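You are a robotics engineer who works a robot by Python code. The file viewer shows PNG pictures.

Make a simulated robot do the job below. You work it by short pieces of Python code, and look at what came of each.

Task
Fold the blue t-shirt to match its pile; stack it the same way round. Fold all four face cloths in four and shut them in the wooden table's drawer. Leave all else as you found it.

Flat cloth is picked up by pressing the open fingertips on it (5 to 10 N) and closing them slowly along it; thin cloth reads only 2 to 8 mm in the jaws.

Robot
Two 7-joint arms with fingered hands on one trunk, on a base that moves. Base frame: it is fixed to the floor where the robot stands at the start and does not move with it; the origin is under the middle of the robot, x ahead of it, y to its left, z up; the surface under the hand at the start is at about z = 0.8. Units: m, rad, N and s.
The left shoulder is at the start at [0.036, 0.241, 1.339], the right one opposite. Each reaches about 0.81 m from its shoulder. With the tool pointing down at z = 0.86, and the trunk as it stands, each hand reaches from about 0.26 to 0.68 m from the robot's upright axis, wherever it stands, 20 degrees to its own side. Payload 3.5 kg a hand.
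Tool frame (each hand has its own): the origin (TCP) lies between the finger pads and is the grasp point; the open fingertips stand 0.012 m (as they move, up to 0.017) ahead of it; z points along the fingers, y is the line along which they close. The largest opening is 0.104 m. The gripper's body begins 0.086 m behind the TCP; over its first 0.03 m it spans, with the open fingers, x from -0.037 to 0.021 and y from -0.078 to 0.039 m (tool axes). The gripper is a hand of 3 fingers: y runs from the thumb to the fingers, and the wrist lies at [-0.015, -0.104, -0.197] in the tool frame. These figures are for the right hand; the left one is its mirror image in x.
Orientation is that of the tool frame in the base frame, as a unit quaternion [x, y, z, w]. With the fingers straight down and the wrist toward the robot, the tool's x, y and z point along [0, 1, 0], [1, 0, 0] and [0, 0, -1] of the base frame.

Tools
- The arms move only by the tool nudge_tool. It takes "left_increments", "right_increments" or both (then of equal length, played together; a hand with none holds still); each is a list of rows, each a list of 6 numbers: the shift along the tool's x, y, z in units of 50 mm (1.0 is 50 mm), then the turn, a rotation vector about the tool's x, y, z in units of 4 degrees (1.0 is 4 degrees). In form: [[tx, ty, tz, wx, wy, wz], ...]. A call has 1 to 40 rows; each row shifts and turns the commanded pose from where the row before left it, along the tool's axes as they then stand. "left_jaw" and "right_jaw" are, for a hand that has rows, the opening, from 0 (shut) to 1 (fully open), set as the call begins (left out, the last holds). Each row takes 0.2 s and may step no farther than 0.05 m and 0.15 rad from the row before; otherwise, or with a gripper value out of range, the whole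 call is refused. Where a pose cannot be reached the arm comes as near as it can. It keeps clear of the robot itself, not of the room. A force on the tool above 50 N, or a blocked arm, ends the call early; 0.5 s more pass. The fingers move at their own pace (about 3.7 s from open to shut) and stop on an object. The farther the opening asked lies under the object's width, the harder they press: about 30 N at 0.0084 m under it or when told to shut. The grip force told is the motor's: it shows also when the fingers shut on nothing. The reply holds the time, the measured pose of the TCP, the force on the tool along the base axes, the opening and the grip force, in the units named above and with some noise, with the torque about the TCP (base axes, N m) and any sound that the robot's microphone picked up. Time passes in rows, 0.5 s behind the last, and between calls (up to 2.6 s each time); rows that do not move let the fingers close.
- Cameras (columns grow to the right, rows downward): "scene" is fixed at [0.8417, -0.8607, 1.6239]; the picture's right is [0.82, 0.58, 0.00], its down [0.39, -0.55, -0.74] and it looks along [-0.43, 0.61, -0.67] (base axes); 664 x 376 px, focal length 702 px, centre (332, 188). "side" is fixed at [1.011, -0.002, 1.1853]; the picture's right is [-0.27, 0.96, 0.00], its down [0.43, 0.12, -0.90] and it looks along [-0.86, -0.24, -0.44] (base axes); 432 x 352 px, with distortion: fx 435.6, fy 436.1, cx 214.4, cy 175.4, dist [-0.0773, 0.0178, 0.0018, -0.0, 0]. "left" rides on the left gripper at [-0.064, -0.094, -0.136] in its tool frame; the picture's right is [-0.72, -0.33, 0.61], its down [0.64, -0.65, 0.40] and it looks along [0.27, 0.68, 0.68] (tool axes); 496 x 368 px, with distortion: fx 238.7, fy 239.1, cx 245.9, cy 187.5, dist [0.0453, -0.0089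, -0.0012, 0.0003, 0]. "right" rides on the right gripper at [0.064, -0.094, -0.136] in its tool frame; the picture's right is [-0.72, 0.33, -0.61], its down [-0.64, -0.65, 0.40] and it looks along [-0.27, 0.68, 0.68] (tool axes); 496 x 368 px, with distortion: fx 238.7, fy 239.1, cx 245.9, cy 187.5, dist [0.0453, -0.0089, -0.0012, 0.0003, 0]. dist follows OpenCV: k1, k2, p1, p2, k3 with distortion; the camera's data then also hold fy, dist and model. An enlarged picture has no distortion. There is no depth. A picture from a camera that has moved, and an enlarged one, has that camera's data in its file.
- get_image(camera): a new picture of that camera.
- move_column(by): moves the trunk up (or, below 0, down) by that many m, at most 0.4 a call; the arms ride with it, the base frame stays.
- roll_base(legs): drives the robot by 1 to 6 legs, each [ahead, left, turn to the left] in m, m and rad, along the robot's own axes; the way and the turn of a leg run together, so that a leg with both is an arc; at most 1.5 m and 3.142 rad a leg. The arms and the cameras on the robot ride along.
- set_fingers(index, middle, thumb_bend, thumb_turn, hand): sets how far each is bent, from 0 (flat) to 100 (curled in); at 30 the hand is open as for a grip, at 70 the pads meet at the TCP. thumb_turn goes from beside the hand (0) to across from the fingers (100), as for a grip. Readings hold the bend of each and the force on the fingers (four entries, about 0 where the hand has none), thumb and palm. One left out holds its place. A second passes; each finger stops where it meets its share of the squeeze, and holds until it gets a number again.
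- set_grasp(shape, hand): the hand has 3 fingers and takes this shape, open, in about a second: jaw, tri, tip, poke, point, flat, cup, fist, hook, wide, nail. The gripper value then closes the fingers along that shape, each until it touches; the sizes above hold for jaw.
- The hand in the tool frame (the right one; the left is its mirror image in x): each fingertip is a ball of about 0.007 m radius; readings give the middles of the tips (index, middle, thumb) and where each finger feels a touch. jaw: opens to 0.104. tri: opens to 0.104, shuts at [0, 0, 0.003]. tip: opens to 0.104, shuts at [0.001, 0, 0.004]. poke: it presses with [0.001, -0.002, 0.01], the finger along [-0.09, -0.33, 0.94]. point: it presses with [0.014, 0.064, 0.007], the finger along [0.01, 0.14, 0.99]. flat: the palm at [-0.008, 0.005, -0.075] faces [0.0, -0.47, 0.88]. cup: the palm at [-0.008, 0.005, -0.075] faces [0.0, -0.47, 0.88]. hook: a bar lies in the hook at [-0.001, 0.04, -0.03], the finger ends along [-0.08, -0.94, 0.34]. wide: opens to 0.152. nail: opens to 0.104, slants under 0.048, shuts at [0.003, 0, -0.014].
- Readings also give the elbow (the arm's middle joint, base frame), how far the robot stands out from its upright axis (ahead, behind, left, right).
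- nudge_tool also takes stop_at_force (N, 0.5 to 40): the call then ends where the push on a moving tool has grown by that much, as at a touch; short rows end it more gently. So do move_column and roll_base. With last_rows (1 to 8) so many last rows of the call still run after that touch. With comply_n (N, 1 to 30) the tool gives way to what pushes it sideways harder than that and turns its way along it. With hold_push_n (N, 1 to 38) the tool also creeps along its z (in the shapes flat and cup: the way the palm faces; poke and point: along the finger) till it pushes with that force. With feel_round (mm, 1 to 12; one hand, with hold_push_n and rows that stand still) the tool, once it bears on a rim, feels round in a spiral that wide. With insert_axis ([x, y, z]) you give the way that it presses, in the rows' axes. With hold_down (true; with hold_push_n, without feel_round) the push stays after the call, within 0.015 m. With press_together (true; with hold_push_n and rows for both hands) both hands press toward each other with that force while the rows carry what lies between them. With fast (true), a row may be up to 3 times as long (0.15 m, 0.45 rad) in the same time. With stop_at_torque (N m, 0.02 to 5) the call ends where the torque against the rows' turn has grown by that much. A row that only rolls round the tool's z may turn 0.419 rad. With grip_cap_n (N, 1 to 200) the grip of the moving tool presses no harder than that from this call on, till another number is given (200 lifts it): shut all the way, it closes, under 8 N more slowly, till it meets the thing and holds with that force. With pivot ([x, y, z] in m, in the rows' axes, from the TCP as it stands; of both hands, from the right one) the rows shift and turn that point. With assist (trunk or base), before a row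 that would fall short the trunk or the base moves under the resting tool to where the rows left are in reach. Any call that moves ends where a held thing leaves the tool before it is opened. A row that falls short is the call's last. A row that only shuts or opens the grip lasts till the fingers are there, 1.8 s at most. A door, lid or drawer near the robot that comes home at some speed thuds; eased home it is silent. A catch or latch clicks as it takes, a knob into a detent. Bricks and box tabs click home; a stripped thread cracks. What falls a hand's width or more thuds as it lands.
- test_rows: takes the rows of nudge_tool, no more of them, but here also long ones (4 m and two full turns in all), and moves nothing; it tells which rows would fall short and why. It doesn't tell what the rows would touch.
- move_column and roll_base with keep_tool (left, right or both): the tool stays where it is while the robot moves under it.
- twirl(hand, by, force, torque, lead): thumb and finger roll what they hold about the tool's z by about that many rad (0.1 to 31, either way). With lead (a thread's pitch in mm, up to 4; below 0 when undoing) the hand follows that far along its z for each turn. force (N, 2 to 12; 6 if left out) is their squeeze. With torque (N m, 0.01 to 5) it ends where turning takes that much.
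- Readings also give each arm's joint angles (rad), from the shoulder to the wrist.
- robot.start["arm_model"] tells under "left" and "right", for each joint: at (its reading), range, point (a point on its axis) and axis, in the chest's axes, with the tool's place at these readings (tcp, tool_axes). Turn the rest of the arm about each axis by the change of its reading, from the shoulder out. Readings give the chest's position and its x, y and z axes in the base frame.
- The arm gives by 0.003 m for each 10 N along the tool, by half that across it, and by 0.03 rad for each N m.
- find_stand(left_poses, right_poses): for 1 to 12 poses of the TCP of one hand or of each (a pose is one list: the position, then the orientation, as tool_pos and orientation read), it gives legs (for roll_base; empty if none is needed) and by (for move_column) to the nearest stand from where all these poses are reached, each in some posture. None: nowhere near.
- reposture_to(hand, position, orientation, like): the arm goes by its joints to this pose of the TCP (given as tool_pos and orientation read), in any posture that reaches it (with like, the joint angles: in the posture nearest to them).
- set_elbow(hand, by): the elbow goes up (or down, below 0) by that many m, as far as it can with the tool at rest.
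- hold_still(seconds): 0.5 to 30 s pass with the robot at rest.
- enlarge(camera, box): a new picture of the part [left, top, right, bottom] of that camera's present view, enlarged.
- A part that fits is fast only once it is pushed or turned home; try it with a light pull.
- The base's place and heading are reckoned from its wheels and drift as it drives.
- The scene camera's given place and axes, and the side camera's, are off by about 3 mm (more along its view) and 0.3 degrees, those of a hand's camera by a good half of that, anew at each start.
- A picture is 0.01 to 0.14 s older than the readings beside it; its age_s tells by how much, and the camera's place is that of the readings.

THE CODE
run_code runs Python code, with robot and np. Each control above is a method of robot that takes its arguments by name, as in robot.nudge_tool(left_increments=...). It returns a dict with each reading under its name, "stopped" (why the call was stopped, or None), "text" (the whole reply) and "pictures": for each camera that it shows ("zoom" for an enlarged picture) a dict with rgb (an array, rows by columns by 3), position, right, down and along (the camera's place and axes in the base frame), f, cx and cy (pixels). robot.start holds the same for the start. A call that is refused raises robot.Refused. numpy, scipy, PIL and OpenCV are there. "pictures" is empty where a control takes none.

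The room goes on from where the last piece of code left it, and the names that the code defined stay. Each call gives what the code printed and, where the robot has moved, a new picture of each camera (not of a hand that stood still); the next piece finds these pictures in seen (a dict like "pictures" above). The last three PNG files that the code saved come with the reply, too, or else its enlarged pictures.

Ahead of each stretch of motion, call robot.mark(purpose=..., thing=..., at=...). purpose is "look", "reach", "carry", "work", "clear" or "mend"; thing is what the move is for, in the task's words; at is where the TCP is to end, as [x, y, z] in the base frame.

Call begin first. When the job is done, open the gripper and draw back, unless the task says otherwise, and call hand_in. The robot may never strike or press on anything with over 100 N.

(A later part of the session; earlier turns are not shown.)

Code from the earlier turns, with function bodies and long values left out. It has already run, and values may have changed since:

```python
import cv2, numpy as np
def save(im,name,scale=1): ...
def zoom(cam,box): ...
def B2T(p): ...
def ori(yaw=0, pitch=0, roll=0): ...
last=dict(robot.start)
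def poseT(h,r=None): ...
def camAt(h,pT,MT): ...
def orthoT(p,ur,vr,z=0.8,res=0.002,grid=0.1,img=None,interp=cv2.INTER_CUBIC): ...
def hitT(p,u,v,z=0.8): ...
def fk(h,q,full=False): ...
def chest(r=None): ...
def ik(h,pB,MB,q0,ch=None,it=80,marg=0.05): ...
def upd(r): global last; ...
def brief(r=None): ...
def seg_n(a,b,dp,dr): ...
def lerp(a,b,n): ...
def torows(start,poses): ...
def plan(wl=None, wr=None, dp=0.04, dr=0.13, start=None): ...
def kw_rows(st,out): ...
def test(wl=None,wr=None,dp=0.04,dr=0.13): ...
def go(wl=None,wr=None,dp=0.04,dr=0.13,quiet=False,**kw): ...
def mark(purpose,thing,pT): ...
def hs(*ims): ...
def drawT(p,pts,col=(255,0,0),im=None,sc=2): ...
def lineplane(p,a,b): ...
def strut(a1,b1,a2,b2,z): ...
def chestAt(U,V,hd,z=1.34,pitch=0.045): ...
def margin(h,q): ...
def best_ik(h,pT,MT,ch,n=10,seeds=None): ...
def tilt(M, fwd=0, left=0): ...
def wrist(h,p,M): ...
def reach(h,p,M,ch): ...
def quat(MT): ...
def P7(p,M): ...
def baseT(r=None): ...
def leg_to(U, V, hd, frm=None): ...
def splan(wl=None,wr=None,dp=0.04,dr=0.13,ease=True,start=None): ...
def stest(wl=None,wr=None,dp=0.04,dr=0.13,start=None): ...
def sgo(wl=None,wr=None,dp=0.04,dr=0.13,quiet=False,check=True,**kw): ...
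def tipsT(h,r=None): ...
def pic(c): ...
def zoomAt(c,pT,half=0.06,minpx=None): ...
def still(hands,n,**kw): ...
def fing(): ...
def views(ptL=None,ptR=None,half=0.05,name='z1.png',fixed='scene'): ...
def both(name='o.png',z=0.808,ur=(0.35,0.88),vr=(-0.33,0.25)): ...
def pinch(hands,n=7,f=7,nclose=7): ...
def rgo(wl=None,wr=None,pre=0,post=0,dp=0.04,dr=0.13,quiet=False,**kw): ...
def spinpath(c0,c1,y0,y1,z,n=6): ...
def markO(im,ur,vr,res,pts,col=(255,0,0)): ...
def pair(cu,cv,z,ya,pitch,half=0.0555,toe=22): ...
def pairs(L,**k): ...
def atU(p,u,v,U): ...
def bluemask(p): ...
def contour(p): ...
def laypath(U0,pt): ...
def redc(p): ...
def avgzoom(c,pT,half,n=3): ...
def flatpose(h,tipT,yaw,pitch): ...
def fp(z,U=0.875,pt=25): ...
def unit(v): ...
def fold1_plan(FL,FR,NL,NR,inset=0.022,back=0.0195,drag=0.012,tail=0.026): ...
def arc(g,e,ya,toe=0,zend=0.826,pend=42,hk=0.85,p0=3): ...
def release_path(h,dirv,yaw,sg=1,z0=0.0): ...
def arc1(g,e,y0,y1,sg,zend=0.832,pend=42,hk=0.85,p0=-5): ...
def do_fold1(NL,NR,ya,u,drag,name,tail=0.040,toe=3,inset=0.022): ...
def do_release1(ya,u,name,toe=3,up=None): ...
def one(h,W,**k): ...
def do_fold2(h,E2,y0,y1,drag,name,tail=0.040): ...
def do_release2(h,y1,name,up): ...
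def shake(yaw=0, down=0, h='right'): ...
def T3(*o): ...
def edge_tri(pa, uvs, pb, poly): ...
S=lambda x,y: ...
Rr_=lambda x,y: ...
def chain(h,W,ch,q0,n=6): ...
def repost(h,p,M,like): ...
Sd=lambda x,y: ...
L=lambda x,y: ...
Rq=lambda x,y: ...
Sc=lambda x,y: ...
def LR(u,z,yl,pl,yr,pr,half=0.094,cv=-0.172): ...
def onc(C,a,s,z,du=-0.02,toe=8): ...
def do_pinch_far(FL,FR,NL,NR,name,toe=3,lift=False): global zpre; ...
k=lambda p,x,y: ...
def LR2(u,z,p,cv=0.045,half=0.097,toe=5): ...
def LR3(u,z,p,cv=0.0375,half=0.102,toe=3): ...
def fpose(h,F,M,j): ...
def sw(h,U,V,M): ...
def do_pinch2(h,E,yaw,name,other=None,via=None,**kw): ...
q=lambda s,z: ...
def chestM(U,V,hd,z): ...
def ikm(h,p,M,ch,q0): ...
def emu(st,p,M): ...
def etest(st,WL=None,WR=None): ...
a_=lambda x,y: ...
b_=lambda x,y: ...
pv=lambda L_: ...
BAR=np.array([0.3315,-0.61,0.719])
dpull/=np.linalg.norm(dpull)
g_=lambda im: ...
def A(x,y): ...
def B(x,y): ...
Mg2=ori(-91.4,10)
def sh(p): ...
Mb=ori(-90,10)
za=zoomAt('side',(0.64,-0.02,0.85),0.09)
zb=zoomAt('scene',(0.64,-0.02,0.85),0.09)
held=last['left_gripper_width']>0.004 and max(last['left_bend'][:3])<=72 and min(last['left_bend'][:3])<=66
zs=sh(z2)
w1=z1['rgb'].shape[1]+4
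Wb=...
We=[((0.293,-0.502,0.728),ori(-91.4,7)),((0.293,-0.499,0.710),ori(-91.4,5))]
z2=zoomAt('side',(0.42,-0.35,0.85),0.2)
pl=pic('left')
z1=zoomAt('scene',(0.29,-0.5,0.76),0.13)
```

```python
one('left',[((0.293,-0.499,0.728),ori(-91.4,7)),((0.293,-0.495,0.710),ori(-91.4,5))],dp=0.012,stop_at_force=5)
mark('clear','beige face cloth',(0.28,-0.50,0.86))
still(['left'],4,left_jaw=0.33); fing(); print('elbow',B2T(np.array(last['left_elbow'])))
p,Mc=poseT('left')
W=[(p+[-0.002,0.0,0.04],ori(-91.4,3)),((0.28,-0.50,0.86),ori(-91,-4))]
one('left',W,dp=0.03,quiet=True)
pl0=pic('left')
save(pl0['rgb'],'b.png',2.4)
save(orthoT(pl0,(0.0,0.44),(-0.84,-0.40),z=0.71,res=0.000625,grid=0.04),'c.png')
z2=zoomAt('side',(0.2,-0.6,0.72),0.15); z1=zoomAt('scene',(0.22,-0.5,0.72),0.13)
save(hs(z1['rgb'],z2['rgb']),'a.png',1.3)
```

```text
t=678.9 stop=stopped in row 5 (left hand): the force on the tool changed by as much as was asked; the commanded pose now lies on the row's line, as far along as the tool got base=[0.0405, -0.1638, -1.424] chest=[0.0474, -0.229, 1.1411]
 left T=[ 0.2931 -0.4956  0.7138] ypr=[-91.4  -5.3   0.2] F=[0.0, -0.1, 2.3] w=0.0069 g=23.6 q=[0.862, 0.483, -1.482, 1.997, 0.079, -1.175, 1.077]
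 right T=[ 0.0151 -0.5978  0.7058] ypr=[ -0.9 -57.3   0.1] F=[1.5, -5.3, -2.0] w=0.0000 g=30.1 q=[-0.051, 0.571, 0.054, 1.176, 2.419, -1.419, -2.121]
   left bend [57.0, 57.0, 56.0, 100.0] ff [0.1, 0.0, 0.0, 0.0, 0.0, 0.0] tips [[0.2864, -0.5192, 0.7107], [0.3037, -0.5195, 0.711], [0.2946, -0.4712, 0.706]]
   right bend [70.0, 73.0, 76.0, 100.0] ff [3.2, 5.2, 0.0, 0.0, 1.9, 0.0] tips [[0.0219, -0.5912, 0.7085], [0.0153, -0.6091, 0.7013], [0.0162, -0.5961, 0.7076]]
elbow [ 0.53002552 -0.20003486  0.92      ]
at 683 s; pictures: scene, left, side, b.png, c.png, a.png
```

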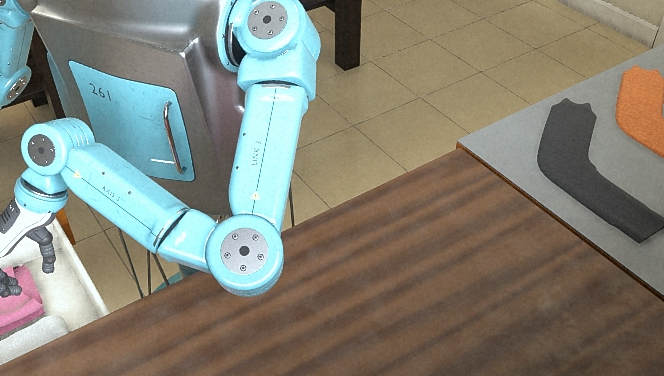

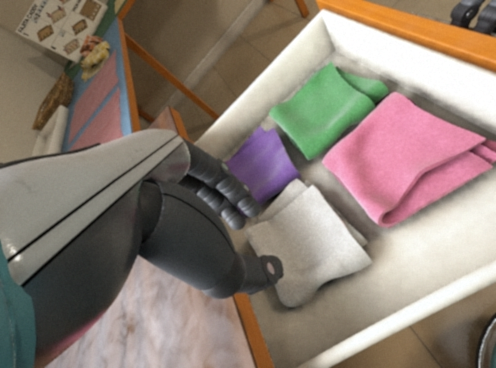

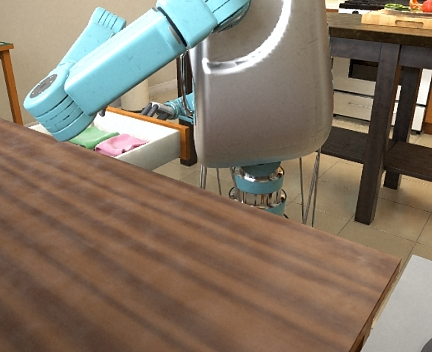

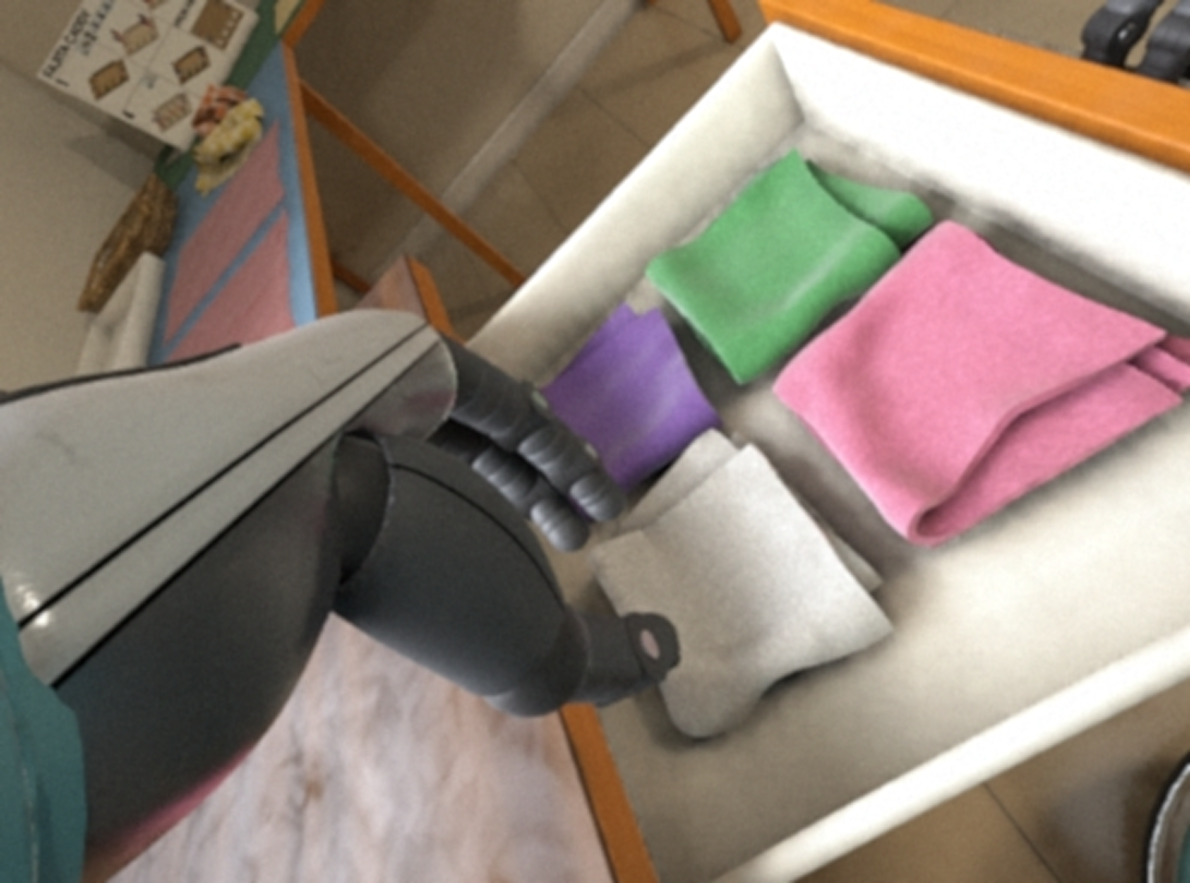

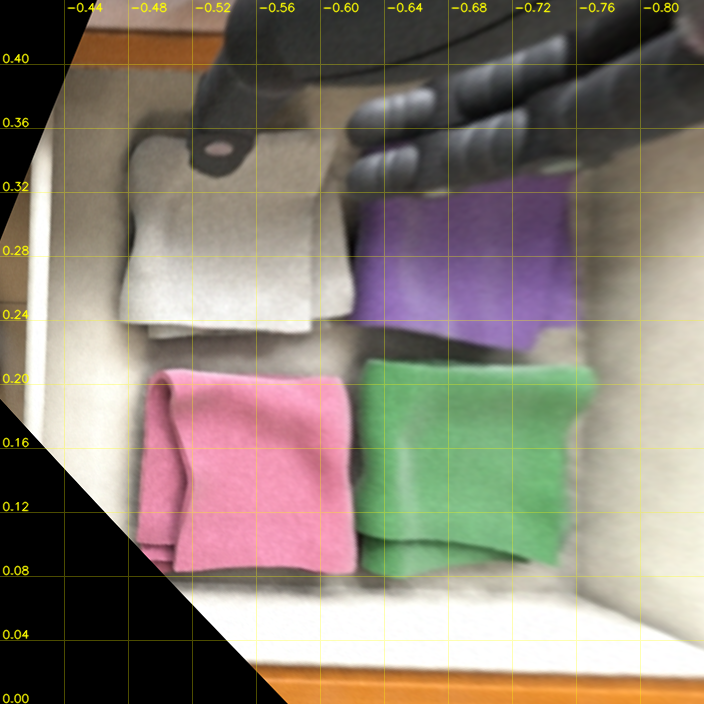

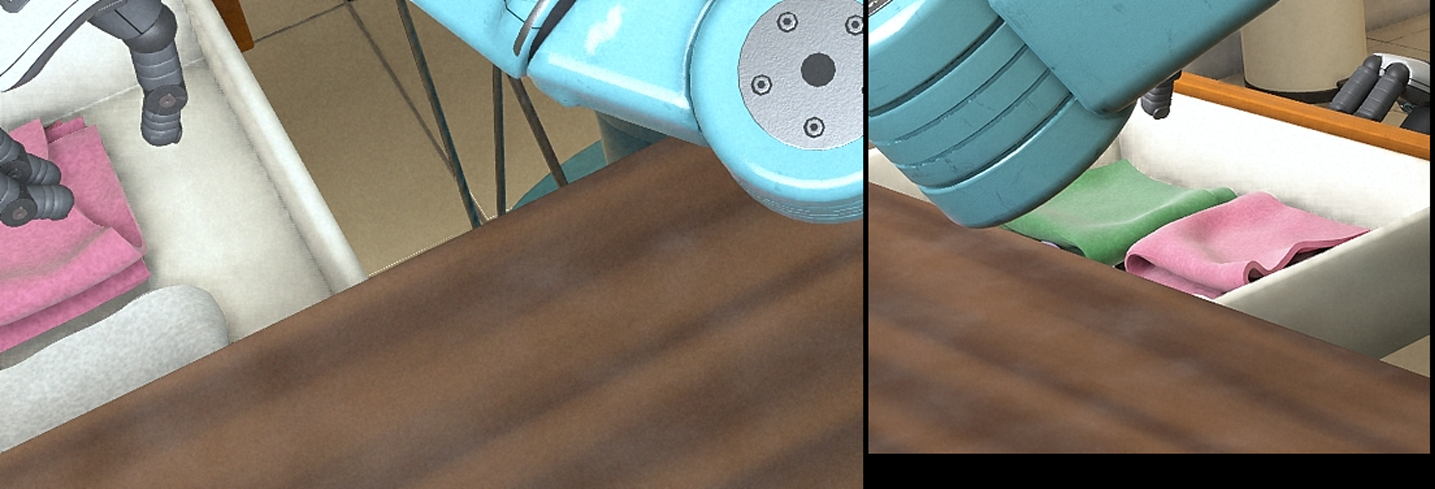

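```python
z=zoom('left',(215,45,496,315)); save(z['rgb'],'a.png',2.2)
pr=pic('right'); zr=zoom('right',(170,160,330,280)); save(hs(pr['rgb'],zr['rgb']),'b.png',1.6)
zz=zoomAt('side',(0.03,-0.6,0.74),0.08); save(zz['rgb'],'c.png',2)
print(BAR,dpull, last['text'] if 'text' in last else '')
```

```text
[ 0.3315 -0.61    0.719 ] [-0.99971212  0.02399309  0.        ] time: 683.0
left_tool_pos: [0.0904, -0.5655, 0.8598]
left_orientation: [0.982, -0.186, 0.007, -0.033]
left_force: [-0.4, -0.6, 0.0]
left_ft_torque: [0.07, -0.05, 0.0]
left_gripper_width: 0.0346
left_grasp_force: 0.0
left_shape: jaw
left_bend: [57.0, 57.0, 56.0, 100.0]
left_finger forces: [0.1, 0.1, 0.0, 0.0, 0.1, 0.0]
left_fingertips: [[-0.0065, 0.0238, 0.0038], [0.0108, 0.0237, 0.0035], [0.0005, -0.0246, 0.0039]]
left_joint angles: [1.136, 0.34, -1.258, 2.175, 0.592, -1.66, 1.004]
left_elbow: [0.399, -0.4419, 0.974]
right_tool_pos: [-0.1913, -0.5666, 0.7057]
right_orientation: [0.723, 0.497, 0.272, 0.395]
right_force: [1.2, -4.4, -2.0]
right_ft_torque: [-0.07, -0.26, 0.72]
right_gripper_width: 0.0
right_grasp_force: 30.1
right_shape: jaw
right_bend: [70.0, 73.0, 76.0, 100.0]
right_finger forces: [3.1, 5.1, 0.1, 0.0, 1.8, 0.0]
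right_fingertips: [[0.0067, 0.006, 0.0041], [-0.0113, -0.0035, 0.0027], [0.0017, 0.0022, -0.0001]]
right_touch: [[0.0076, 0.0122, -0.0169], [-0.0141, 0.0116, -0.0171], [0.001, -0.0013, -0.0182]]
right_joint angles: [-0.051, 0.571, 0.054, 1.176, 2.419, -1.419, -2.121]
right_elbow: [-0.354, -0.277, 0.885]
left joints allow a turn about the tool's z of: [3.84, -1.745]
trunk travel left (down, up): [-0.235, 0.519]
robot x, y, heading: [0.0405, -0.1639, -1.424]
stands out: [0.47, 0.24, 0.38, 0.54]
chest position: [0.0475, -0.2291, 1.1411]
chest axes: [[0.1468, -0.9716, -0.1854], [0.9888, 0.1494, 0.0001], [0.0276, -0.1833, 0.9827]]
at 683 s; pictures: a.png, b.png, c.png
```

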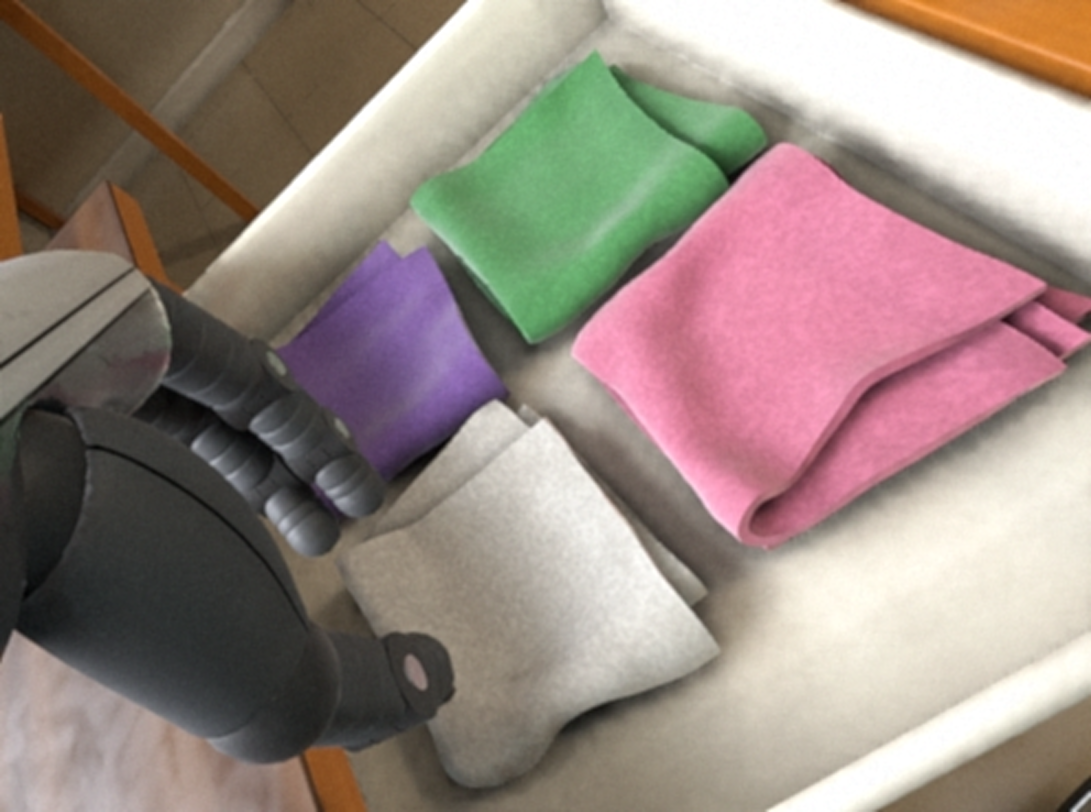

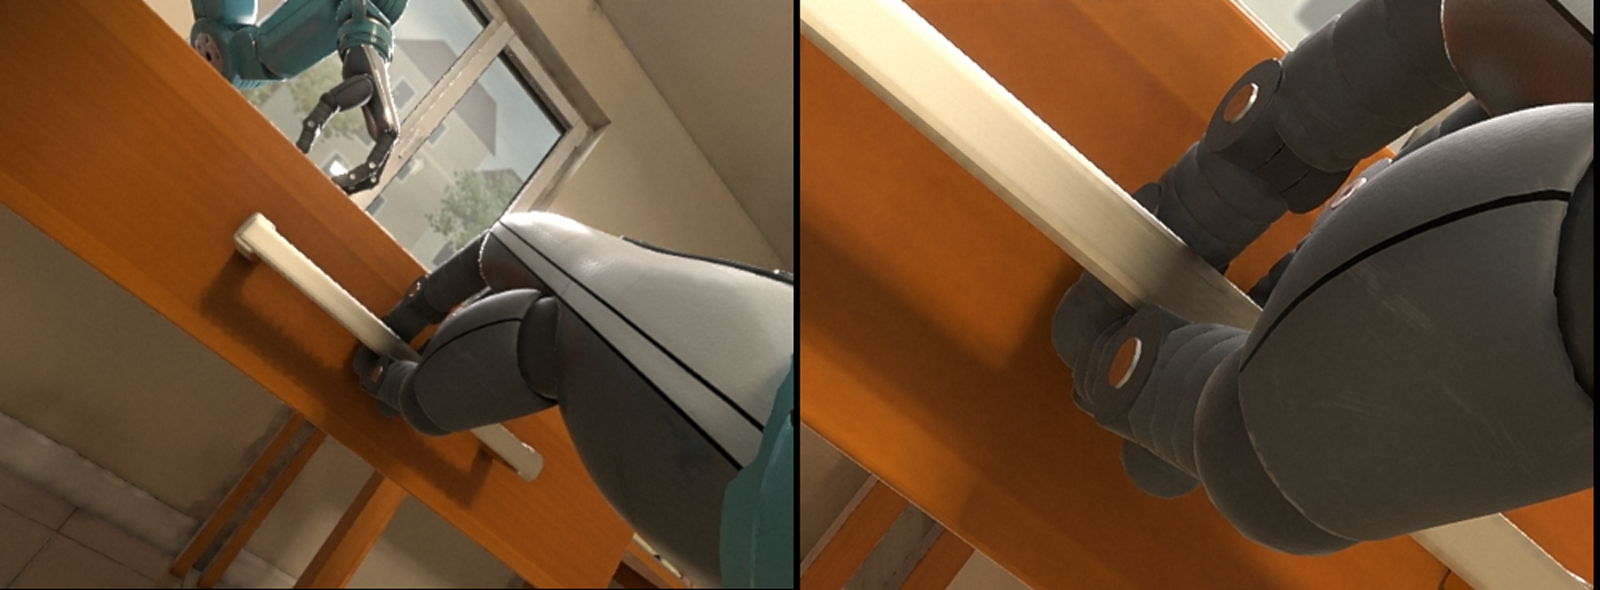

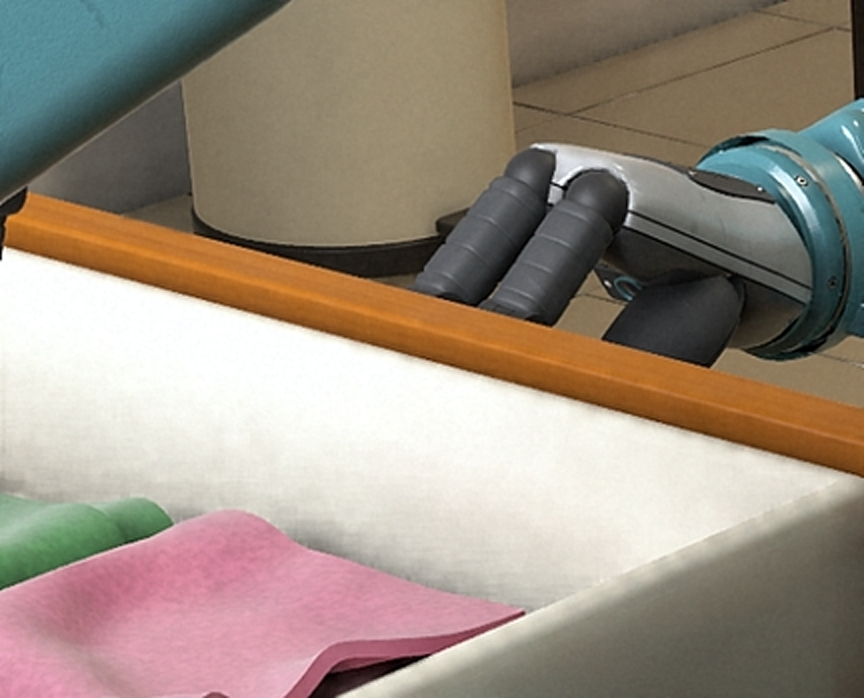

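```python
mark('clear','face cloths',(0.55,-0.42,0.96))
one('left',[((0.36,-0.495,0.915),ori(-87,-3)),((0.55,-0.42,0.96),ori(-78,0))],dp=0.04,quiet=True)
p0,Mr=poseT('right'); P_open=p0.copy()
d=-np.array(dpull); dl=Mr.T@d
steps=np.array([0.008,0.016]+[0.022]*11+[0.014,0.008]); print(steps.sum())
rows=[list(dl*s/0.05)+[0,0,0] for s in steps]
t=robot.test_rows(right_increments=rows+[list(dl*0.02/0.05)+[0,0,0]]*3)['text']; print(t)
if 'every row is in reach' in t:
    mark('work','drawer',p0+d*0.327)
    upd(robot.nudge_tool(right_increments=rows,comply_n=8)); brief(); fing()
    print('travel',(poseT('right')[0]-P_open)@d, last['right_touch'] if 'right_touch' in last else None)
pr=pic('right'); pl=pic('left'); save(hs(pl['rgb'],pr['rgb']),'b.png',1.6)
```

```text
0.288
every row is in reach
right fingertips at the last pose, as now bent (base frame): [[0.141, -0.691, 0.71], [0.128, -0.705, 0.702], [0.133, -0.694, 0.708]]
t=688.6 stop=None base=[0.0405, -0.1639, -1.424] chest=[0.0474, -0.2295, 1.1408]
 left T=[ 0.5502 -0.4202  0.9603] ypr=[-77.7   0.4   0.1] F=[0.0, -0.3, -0.2] w=0.0346 g=0.1 q=[1.094, 1.21, -0.731, 2.286, 1.138, -1.367, 0.668]
 right T=[ 0.3027 -0.6059  0.7054] ypr=[ -1.1 -57.3   0.3] F=[-2.3, -5.3, -2.0] w=0.0000 g=30.2 q=[0.351, 0.12, -0.22, 1.084, 2.072, -0.99, -2.044]
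   left bend [57.0, 57.0, 56.0, 100.0] ff [0.1, 0.0, 0.0, 0.1, 0.1, 0.0] tips [[0.5489, -0.4448, 0.9563], [0.5658, -0.441, 0.9567], [0.5455, -0.396, 0.9566]]
   right bend [70.0, 73.0, 76.0, 100.0] ff [3.0, 3.0, 0.1, 0.0, 4.6, 0.0] tips [[0.3094, -0.5993, 0.7083], [0.3026, -0.6172, 0.7013], [0.3029, -0.6059, 0.7083]]
travel 0.28765925676302756 [[0.0082, 0.0122, -0.0182], [-0.0121, 0.0122, -0.0179], [0.001, -0.0005, -0.0191]]
at 689 s; pictures: scene, right, left, side, b.png
```

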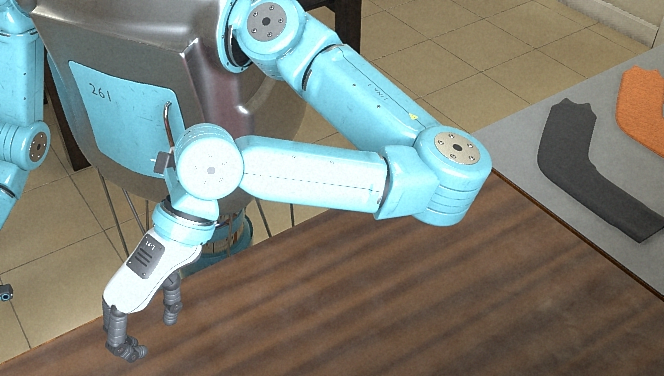

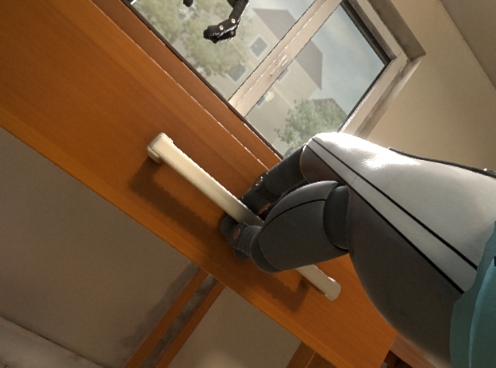

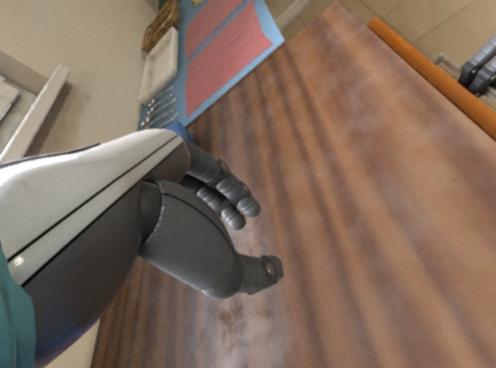

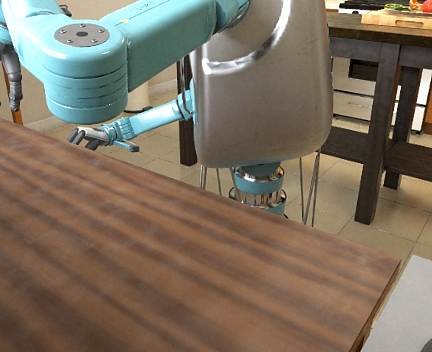

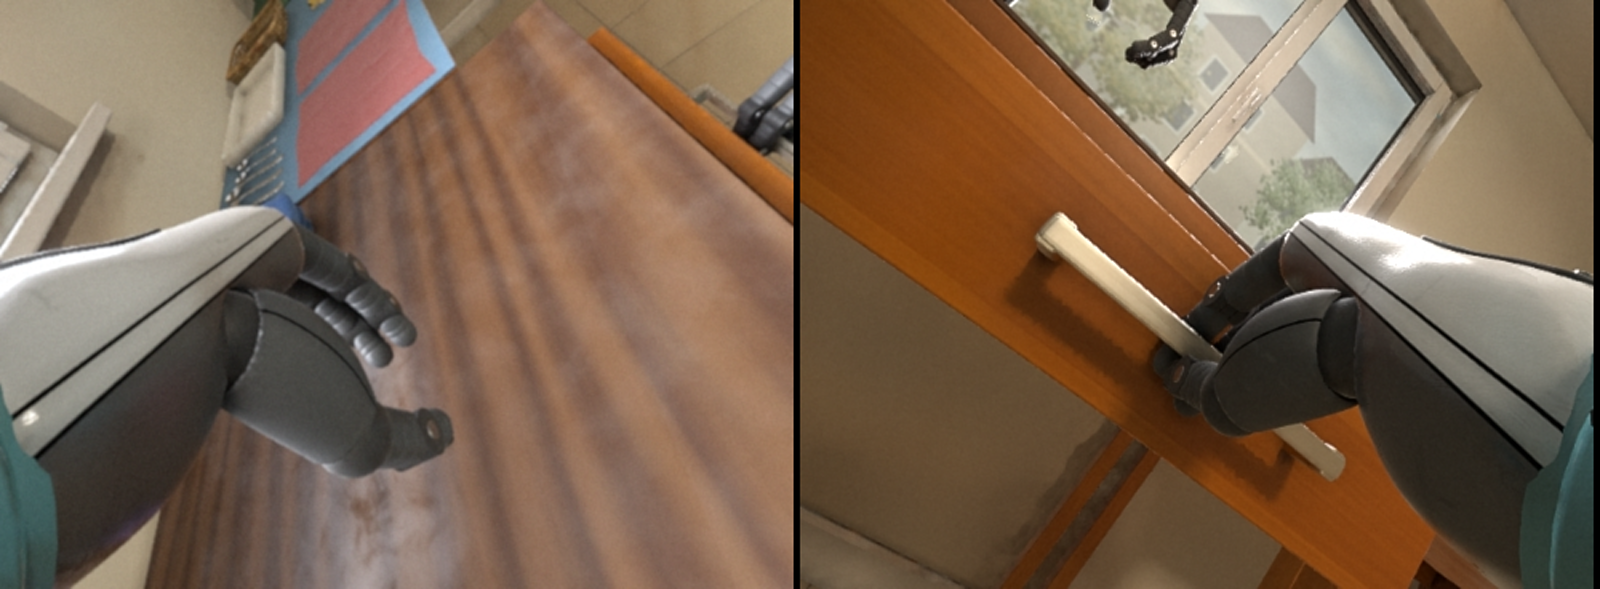

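```python
p1,Mr=poseT('right'); dl=Mr.T@d
rows=[list(dl*s/0.05)+[0,0,0] for s in [0.005]*6+[0.003]*8]
r=upd(robot.nudge_tool(right_increments=rows,stop_at_force=9)); brief(); fing()
print('travel',(poseT('right')[0]-P_open)@d, last['right_touch']); print([x for x in r['text'].split('\n') if 'sound' in x or 'heard' in x])
pr=pic('right'); pl=pic('left'); save(hs(pl['rgb'],pr['rgb']),'b.png',1.6)
```

```text
t=692.2 stop=stopped in row 14 (right hand): the force on the tool changed by as much as was asked; the commanded pose now lies on the row's line, as far along as the tool got base=[0.0406, -0.1639, -1.424] chest=[0.0473, -0.2293, 1.1409]
 left T=[ 0.5502 -0.42    0.9604] ypr=[-77.7   0.4   0.1] F=[0.0, -0.8, -0.6] w=0.0346 g=0.1 q=[1.093, 1.21, -0.731, 2.285, 1.138, -1.367, 0.668]
 right T=[ 0.3521 -0.6053  0.7031] ypr=[ -1.1 -57.4   0.4] F=[-2.9, -3.4, -1.8] w=0.0000 g=30.0 q=[0.457, 0.016, -0.227, 0.918, 2.044, -0.97, -2.11]
   left bend [57.0, 57.0, 56.0, 100.0] ff [0.0, 0.0, 0.0, 0.0, 0.1, 0.0] tips [[0.5489, -0.4446, 0.9564], [0.5658, -0.4408, 0.9568], [0.5454, -0.3959, 0.9567]]
   right bend [71.0, 73.0, 77.0, 100.0] ff [0.0, 0.0, 0.0, 0.0, 5.2, 0.0] tips [[0.3575, -0.5993, 0.706], [0.3514, -0.6167, 0.6996], [0.3536, -0.606, 0.7066]]
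travel 0.3370281302083292 [None, None, [0.0005, -0.002, -0.0249]]
['heard: click']
at 692 s; pictures: scene, right, side, b.png
```

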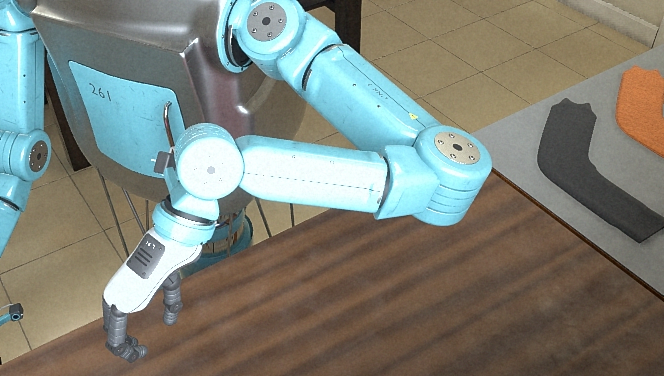

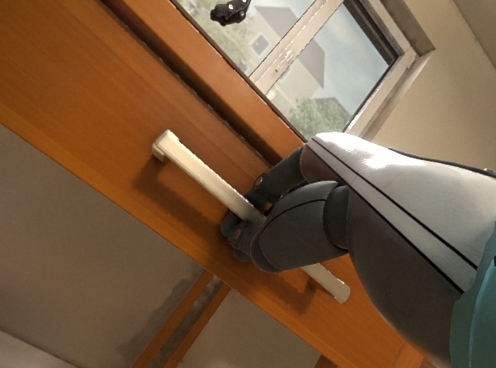

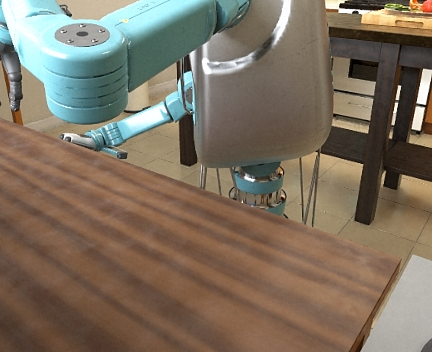

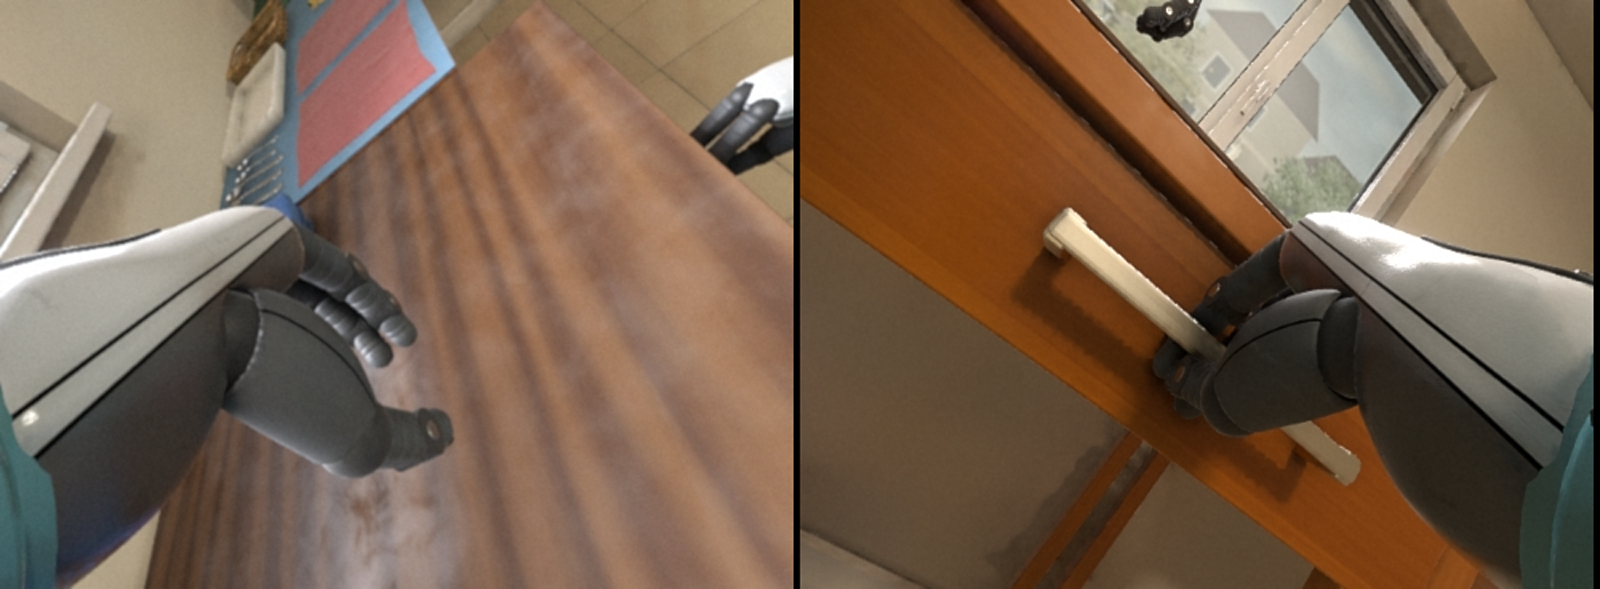

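```python
p1,Mr=poseT('right')
mark('clear','drawer',(0.20,-0.61,0.80))
one('right',[((0.341,-0.606,0.709),Mr)],dp=0.003,post=1,right_jaw=0.27); fing(); print(last['right_touch'])
pr=pic('right'); zr=zoom('right',(170,140,330,280)); save(hs(pr['rgb'],zr['rgb']),'b.png',1.6)
```

```text
t=693.9 stop=None base=[0.0406, -0.1639, -1.424] chest=[0.0475, -0.229, 1.1409]
 left T=[ 0.5501 -0.4197  0.9604] ypr=[-77.7   0.4   0.1] F=[-0.8, -0.3, -0.1] w=0.0346 g=0.1 q=[1.093, 1.21, -0.731, 2.285, 1.136, -1.367, 0.668]
 right T=[ 0.3416 -0.6069  0.7121] ypr=[ -1.  -57.2   0.2] F=[0.6, -3.8, -2.2] w=0.0305 g=0.3 q=[0.422, 0.047, -0.232, 1.011, 2.032, -0.955, -2.051]
   left bend [57.0, 57.0, 56.0, 100.0] ff [0.1, 0.0, 0.0, 0.0, 0.0, 0.0] tips [[0.5489, -0.4443, 0.9564], [0.5657, -0.4405, 0.9568], [0.5454, -0.3955, 0.9567]]
   right bend [57.0, 57.0, 59.0, 100.0] ff [0.3, 0.0, 0.1, 0.0, 0.1, 0.1] tips [[0.3578, -0.6013, 0.7307], [0.3577, -0.6183, 0.73], [0.3324, -0.6066, 0.6928]]
[[0.0052, 0.0249, 0.0119], None, None]
at 694 s; pictures: scene, right, side, b.png
```

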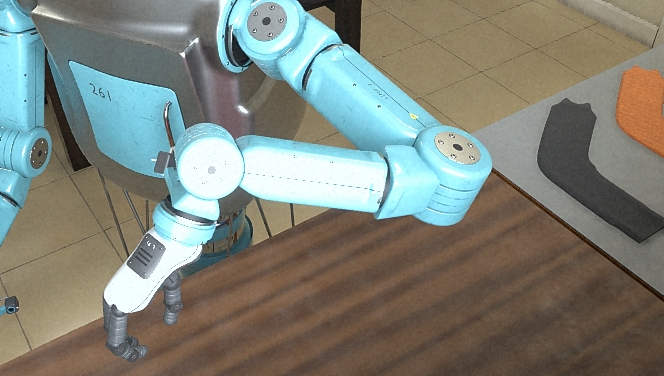

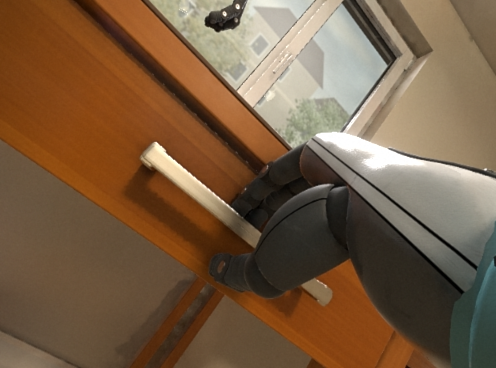

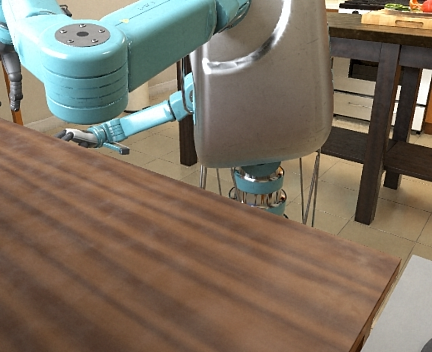

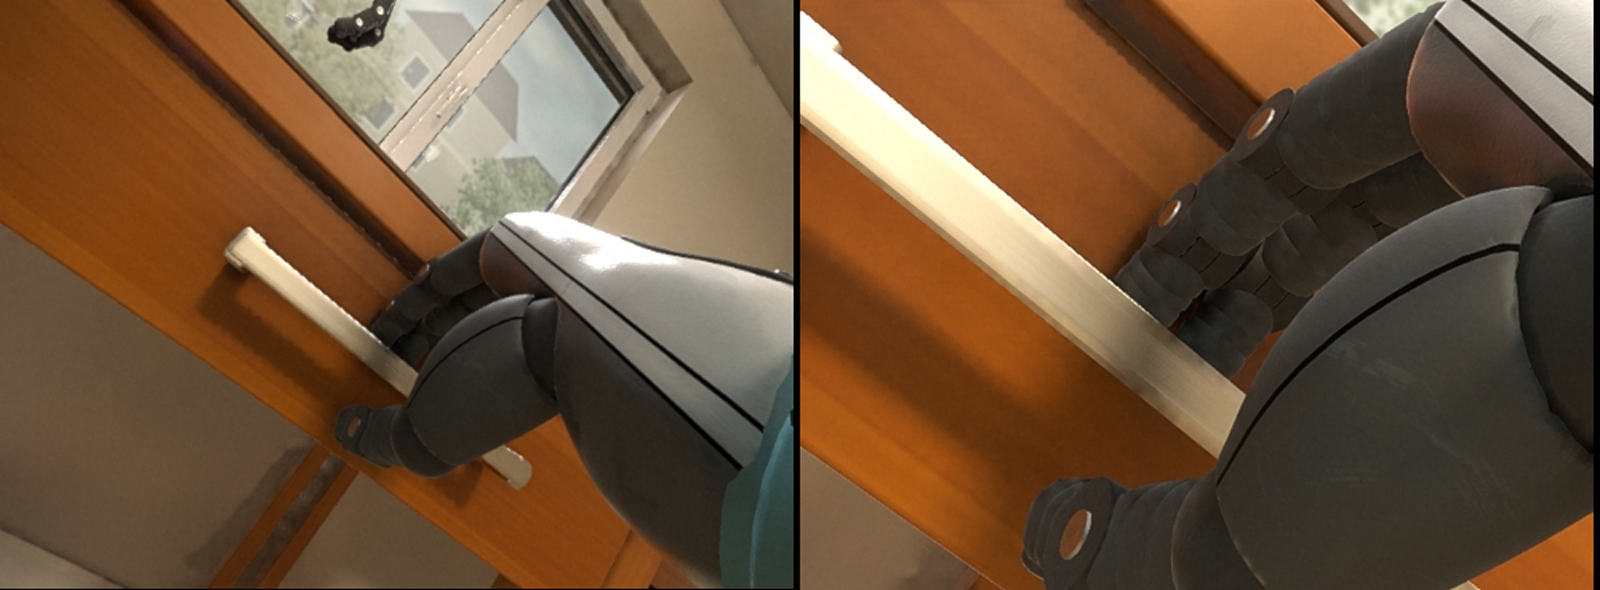

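```python
p1,Mr=poseT('right'); b=-Mr[:,2]
W=[(p1+b*0.03,Mr),(p1+b*0.07,Mr),((0.19,-0.615,0.775),Mr)]
if stest(None,W,dp=0.02):
    one('right',W,dp=0.02); fing()
pr=pic('right'); pl=pic('left'); save(pr['rgb'],'b.png',2.4); save(pl['rgb'],'a.png',2)
```

```text
9 rows: ['every row is in reach']
t=696.3 stop=None base=[0.0405, -0.1639, -1.424] chest=[0.0475, -0.229, 1.1409]
 left T=[ 0.5502 -0.4197  0.9604] ypr=[-77.7   0.4   0.1] F=[-0.1, -0.3, 0.1] w=0.0346 g=0.2 q=[1.093, 1.21, -0.731, 2.285, 1.138, -1.367, 0.668]
 right T=[ 0.1901 -0.6156  0.775 ] ypr=[ -1.1 -57.2   0.2] F=[1.2, -3.8, -2.1] w=0.0283 g=0.1 q=[0.117, 0.396, -0.099, 1.546, 2.136, -0.99, -1.775]
   left bend [57.0, 57.0, 56.0, 100.0] ff [0.1, 0.0, 0.1, 0.1, 0.0, 0.1] tips [[0.549, -0.4443, 0.9564], [0.5658, -0.4405, 0.9568], [0.5455, -0.3955, 0.9567]]
   right bend [59.0, 59.0, 59.0, 100.0] ff [0.0, 0.0, 0.1, 0.0, 0.0, 0.1] tips [[0.2052, -0.6095, 0.7909], [0.2045, -0.6269, 0.7909], [0.1809, -0.6153, 0.7557]]
at 696 s; pictures: scene, right, side, b.png, a.png
```

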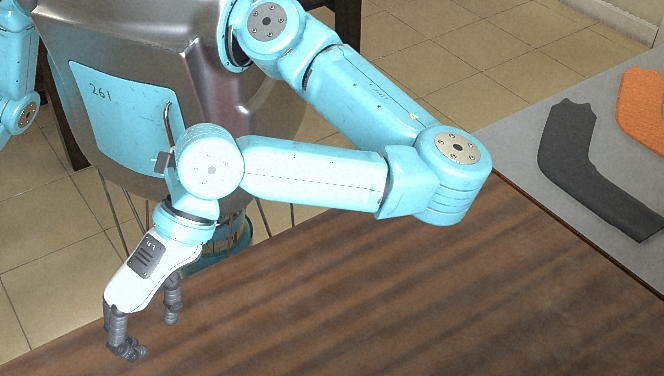

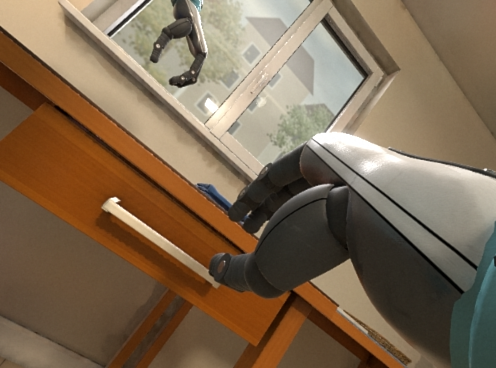

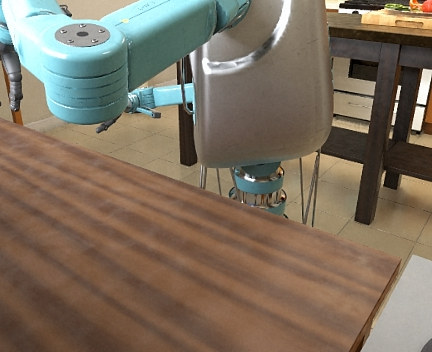

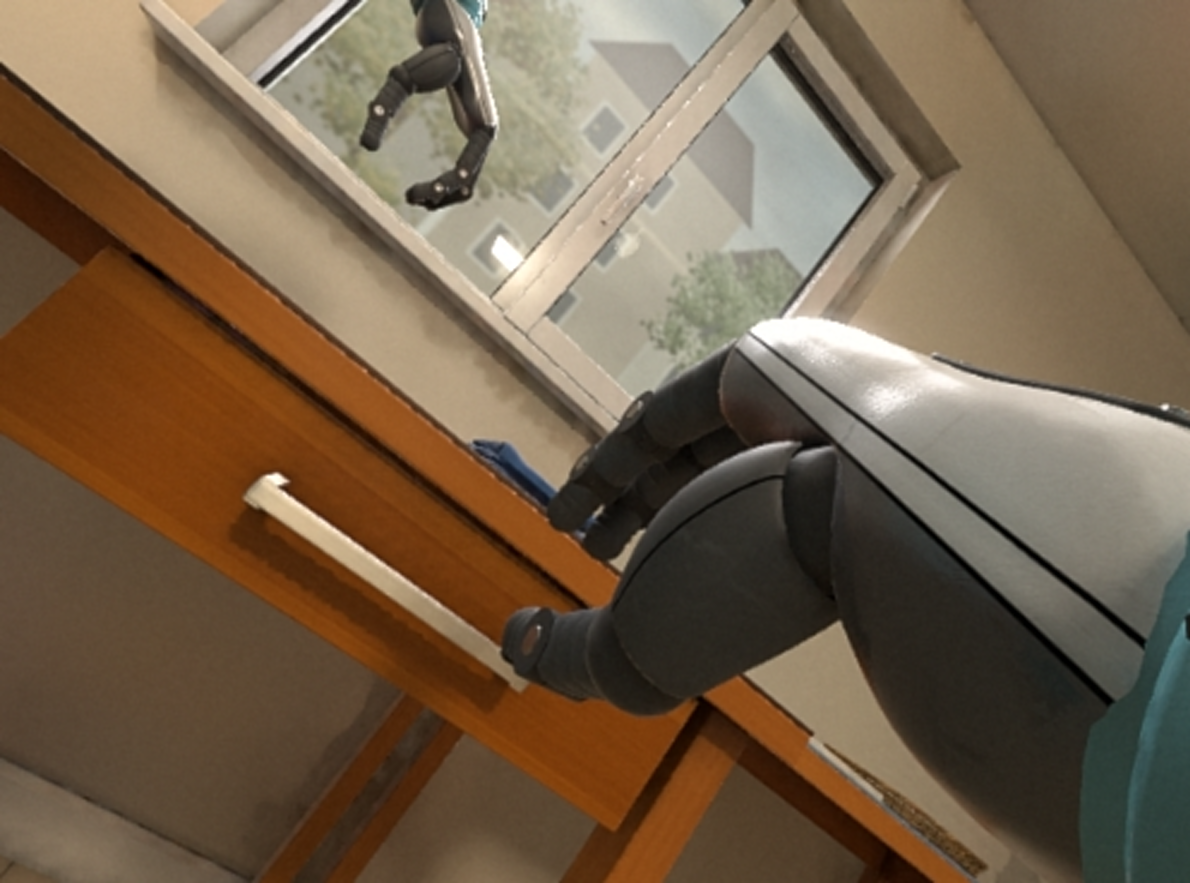

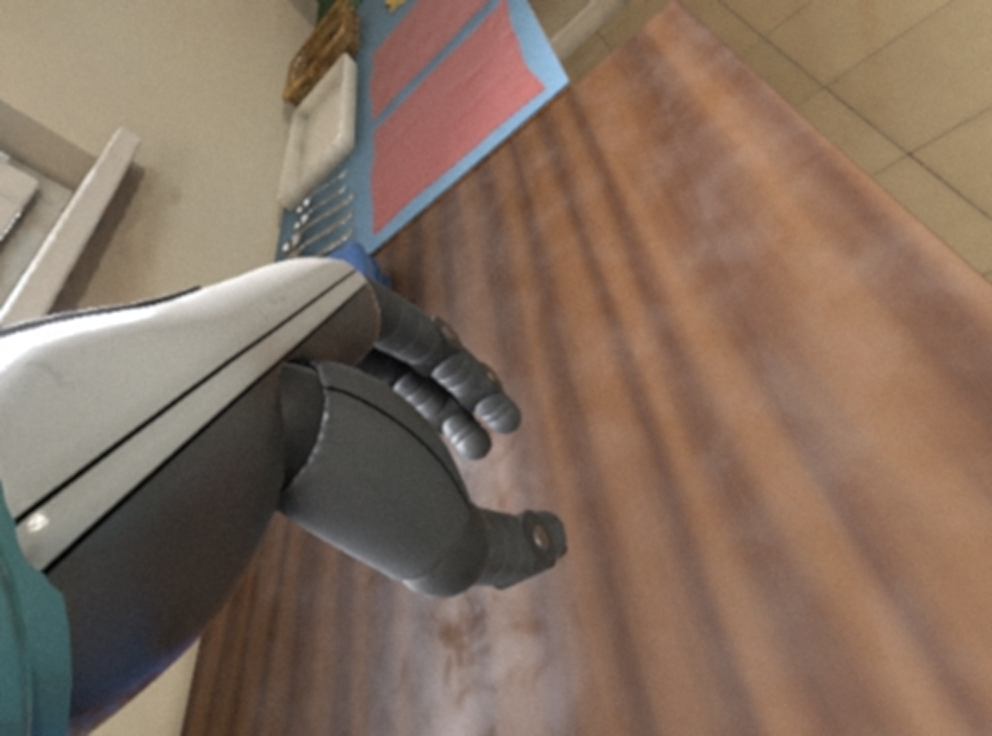

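```python
print('bar near end at z',[hitT(pr,258/2.4,493/2.4,z).round(4).tolist() for z in (0.716,0.719,0.722)],'BAR',BAR)
print('bar mid',[hitT(pr,390/2.4,582/2.4,z).round(4).tolist() for z in (0.716,0.719,0.722)])
robot.mark(purpose='clear',thing='drawer',at=[float(x) for x in last['right_tool_pos']])
still(['left','right'],8,left_jaw=1.0,right_jaw=1.0); brief()
save(hs(zoomAt('right',(0.87,-0.75,0.85),0.15)['rgb'],zoomAt('left',(0.87,-0.75,0.85),0.15)['rgb']),'a.png',1.5)
```

```text
bar near end at z [[0.3403, -0.5271, 0.716], [0.3228, -0.5283, 0.719], [0.3054, -0.5295, 0.722]] BAR [ 0.3315 -0.61    0.719 ]
bar mid [[0.3462, -0.6037, 0.716], [0.3285, -0.6007, 0.719], [0.3107, -0.5976, 0.722]]
t=699.4 stop=None base=[0.0405, -0.1639, -1.424] chest=[0.0475, -0.229, 1.1409]
 left T=[ 0.5501 -0.4197  0.9605] ypr=[-77.7   0.4   0.1] F=[-0.2, -0.1, -0.1] w=0.0979 g=0.1 q=[1.093, 1.21, -0.731, 2.285, 1.138, -1.367, 0.668]
 right T=[ 0.1904 -0.6155  0.7752] ypr=[ -1.2 -57.3   0.2] F=[0.8, -4.0, -2.1] w=0.0969 g=0.0 q=[0.117, 0.396, -0.099, 1.546, 2.136, -0.99, -1.775]
at 700 s; pictures: scene, right, left, side, a.png
```

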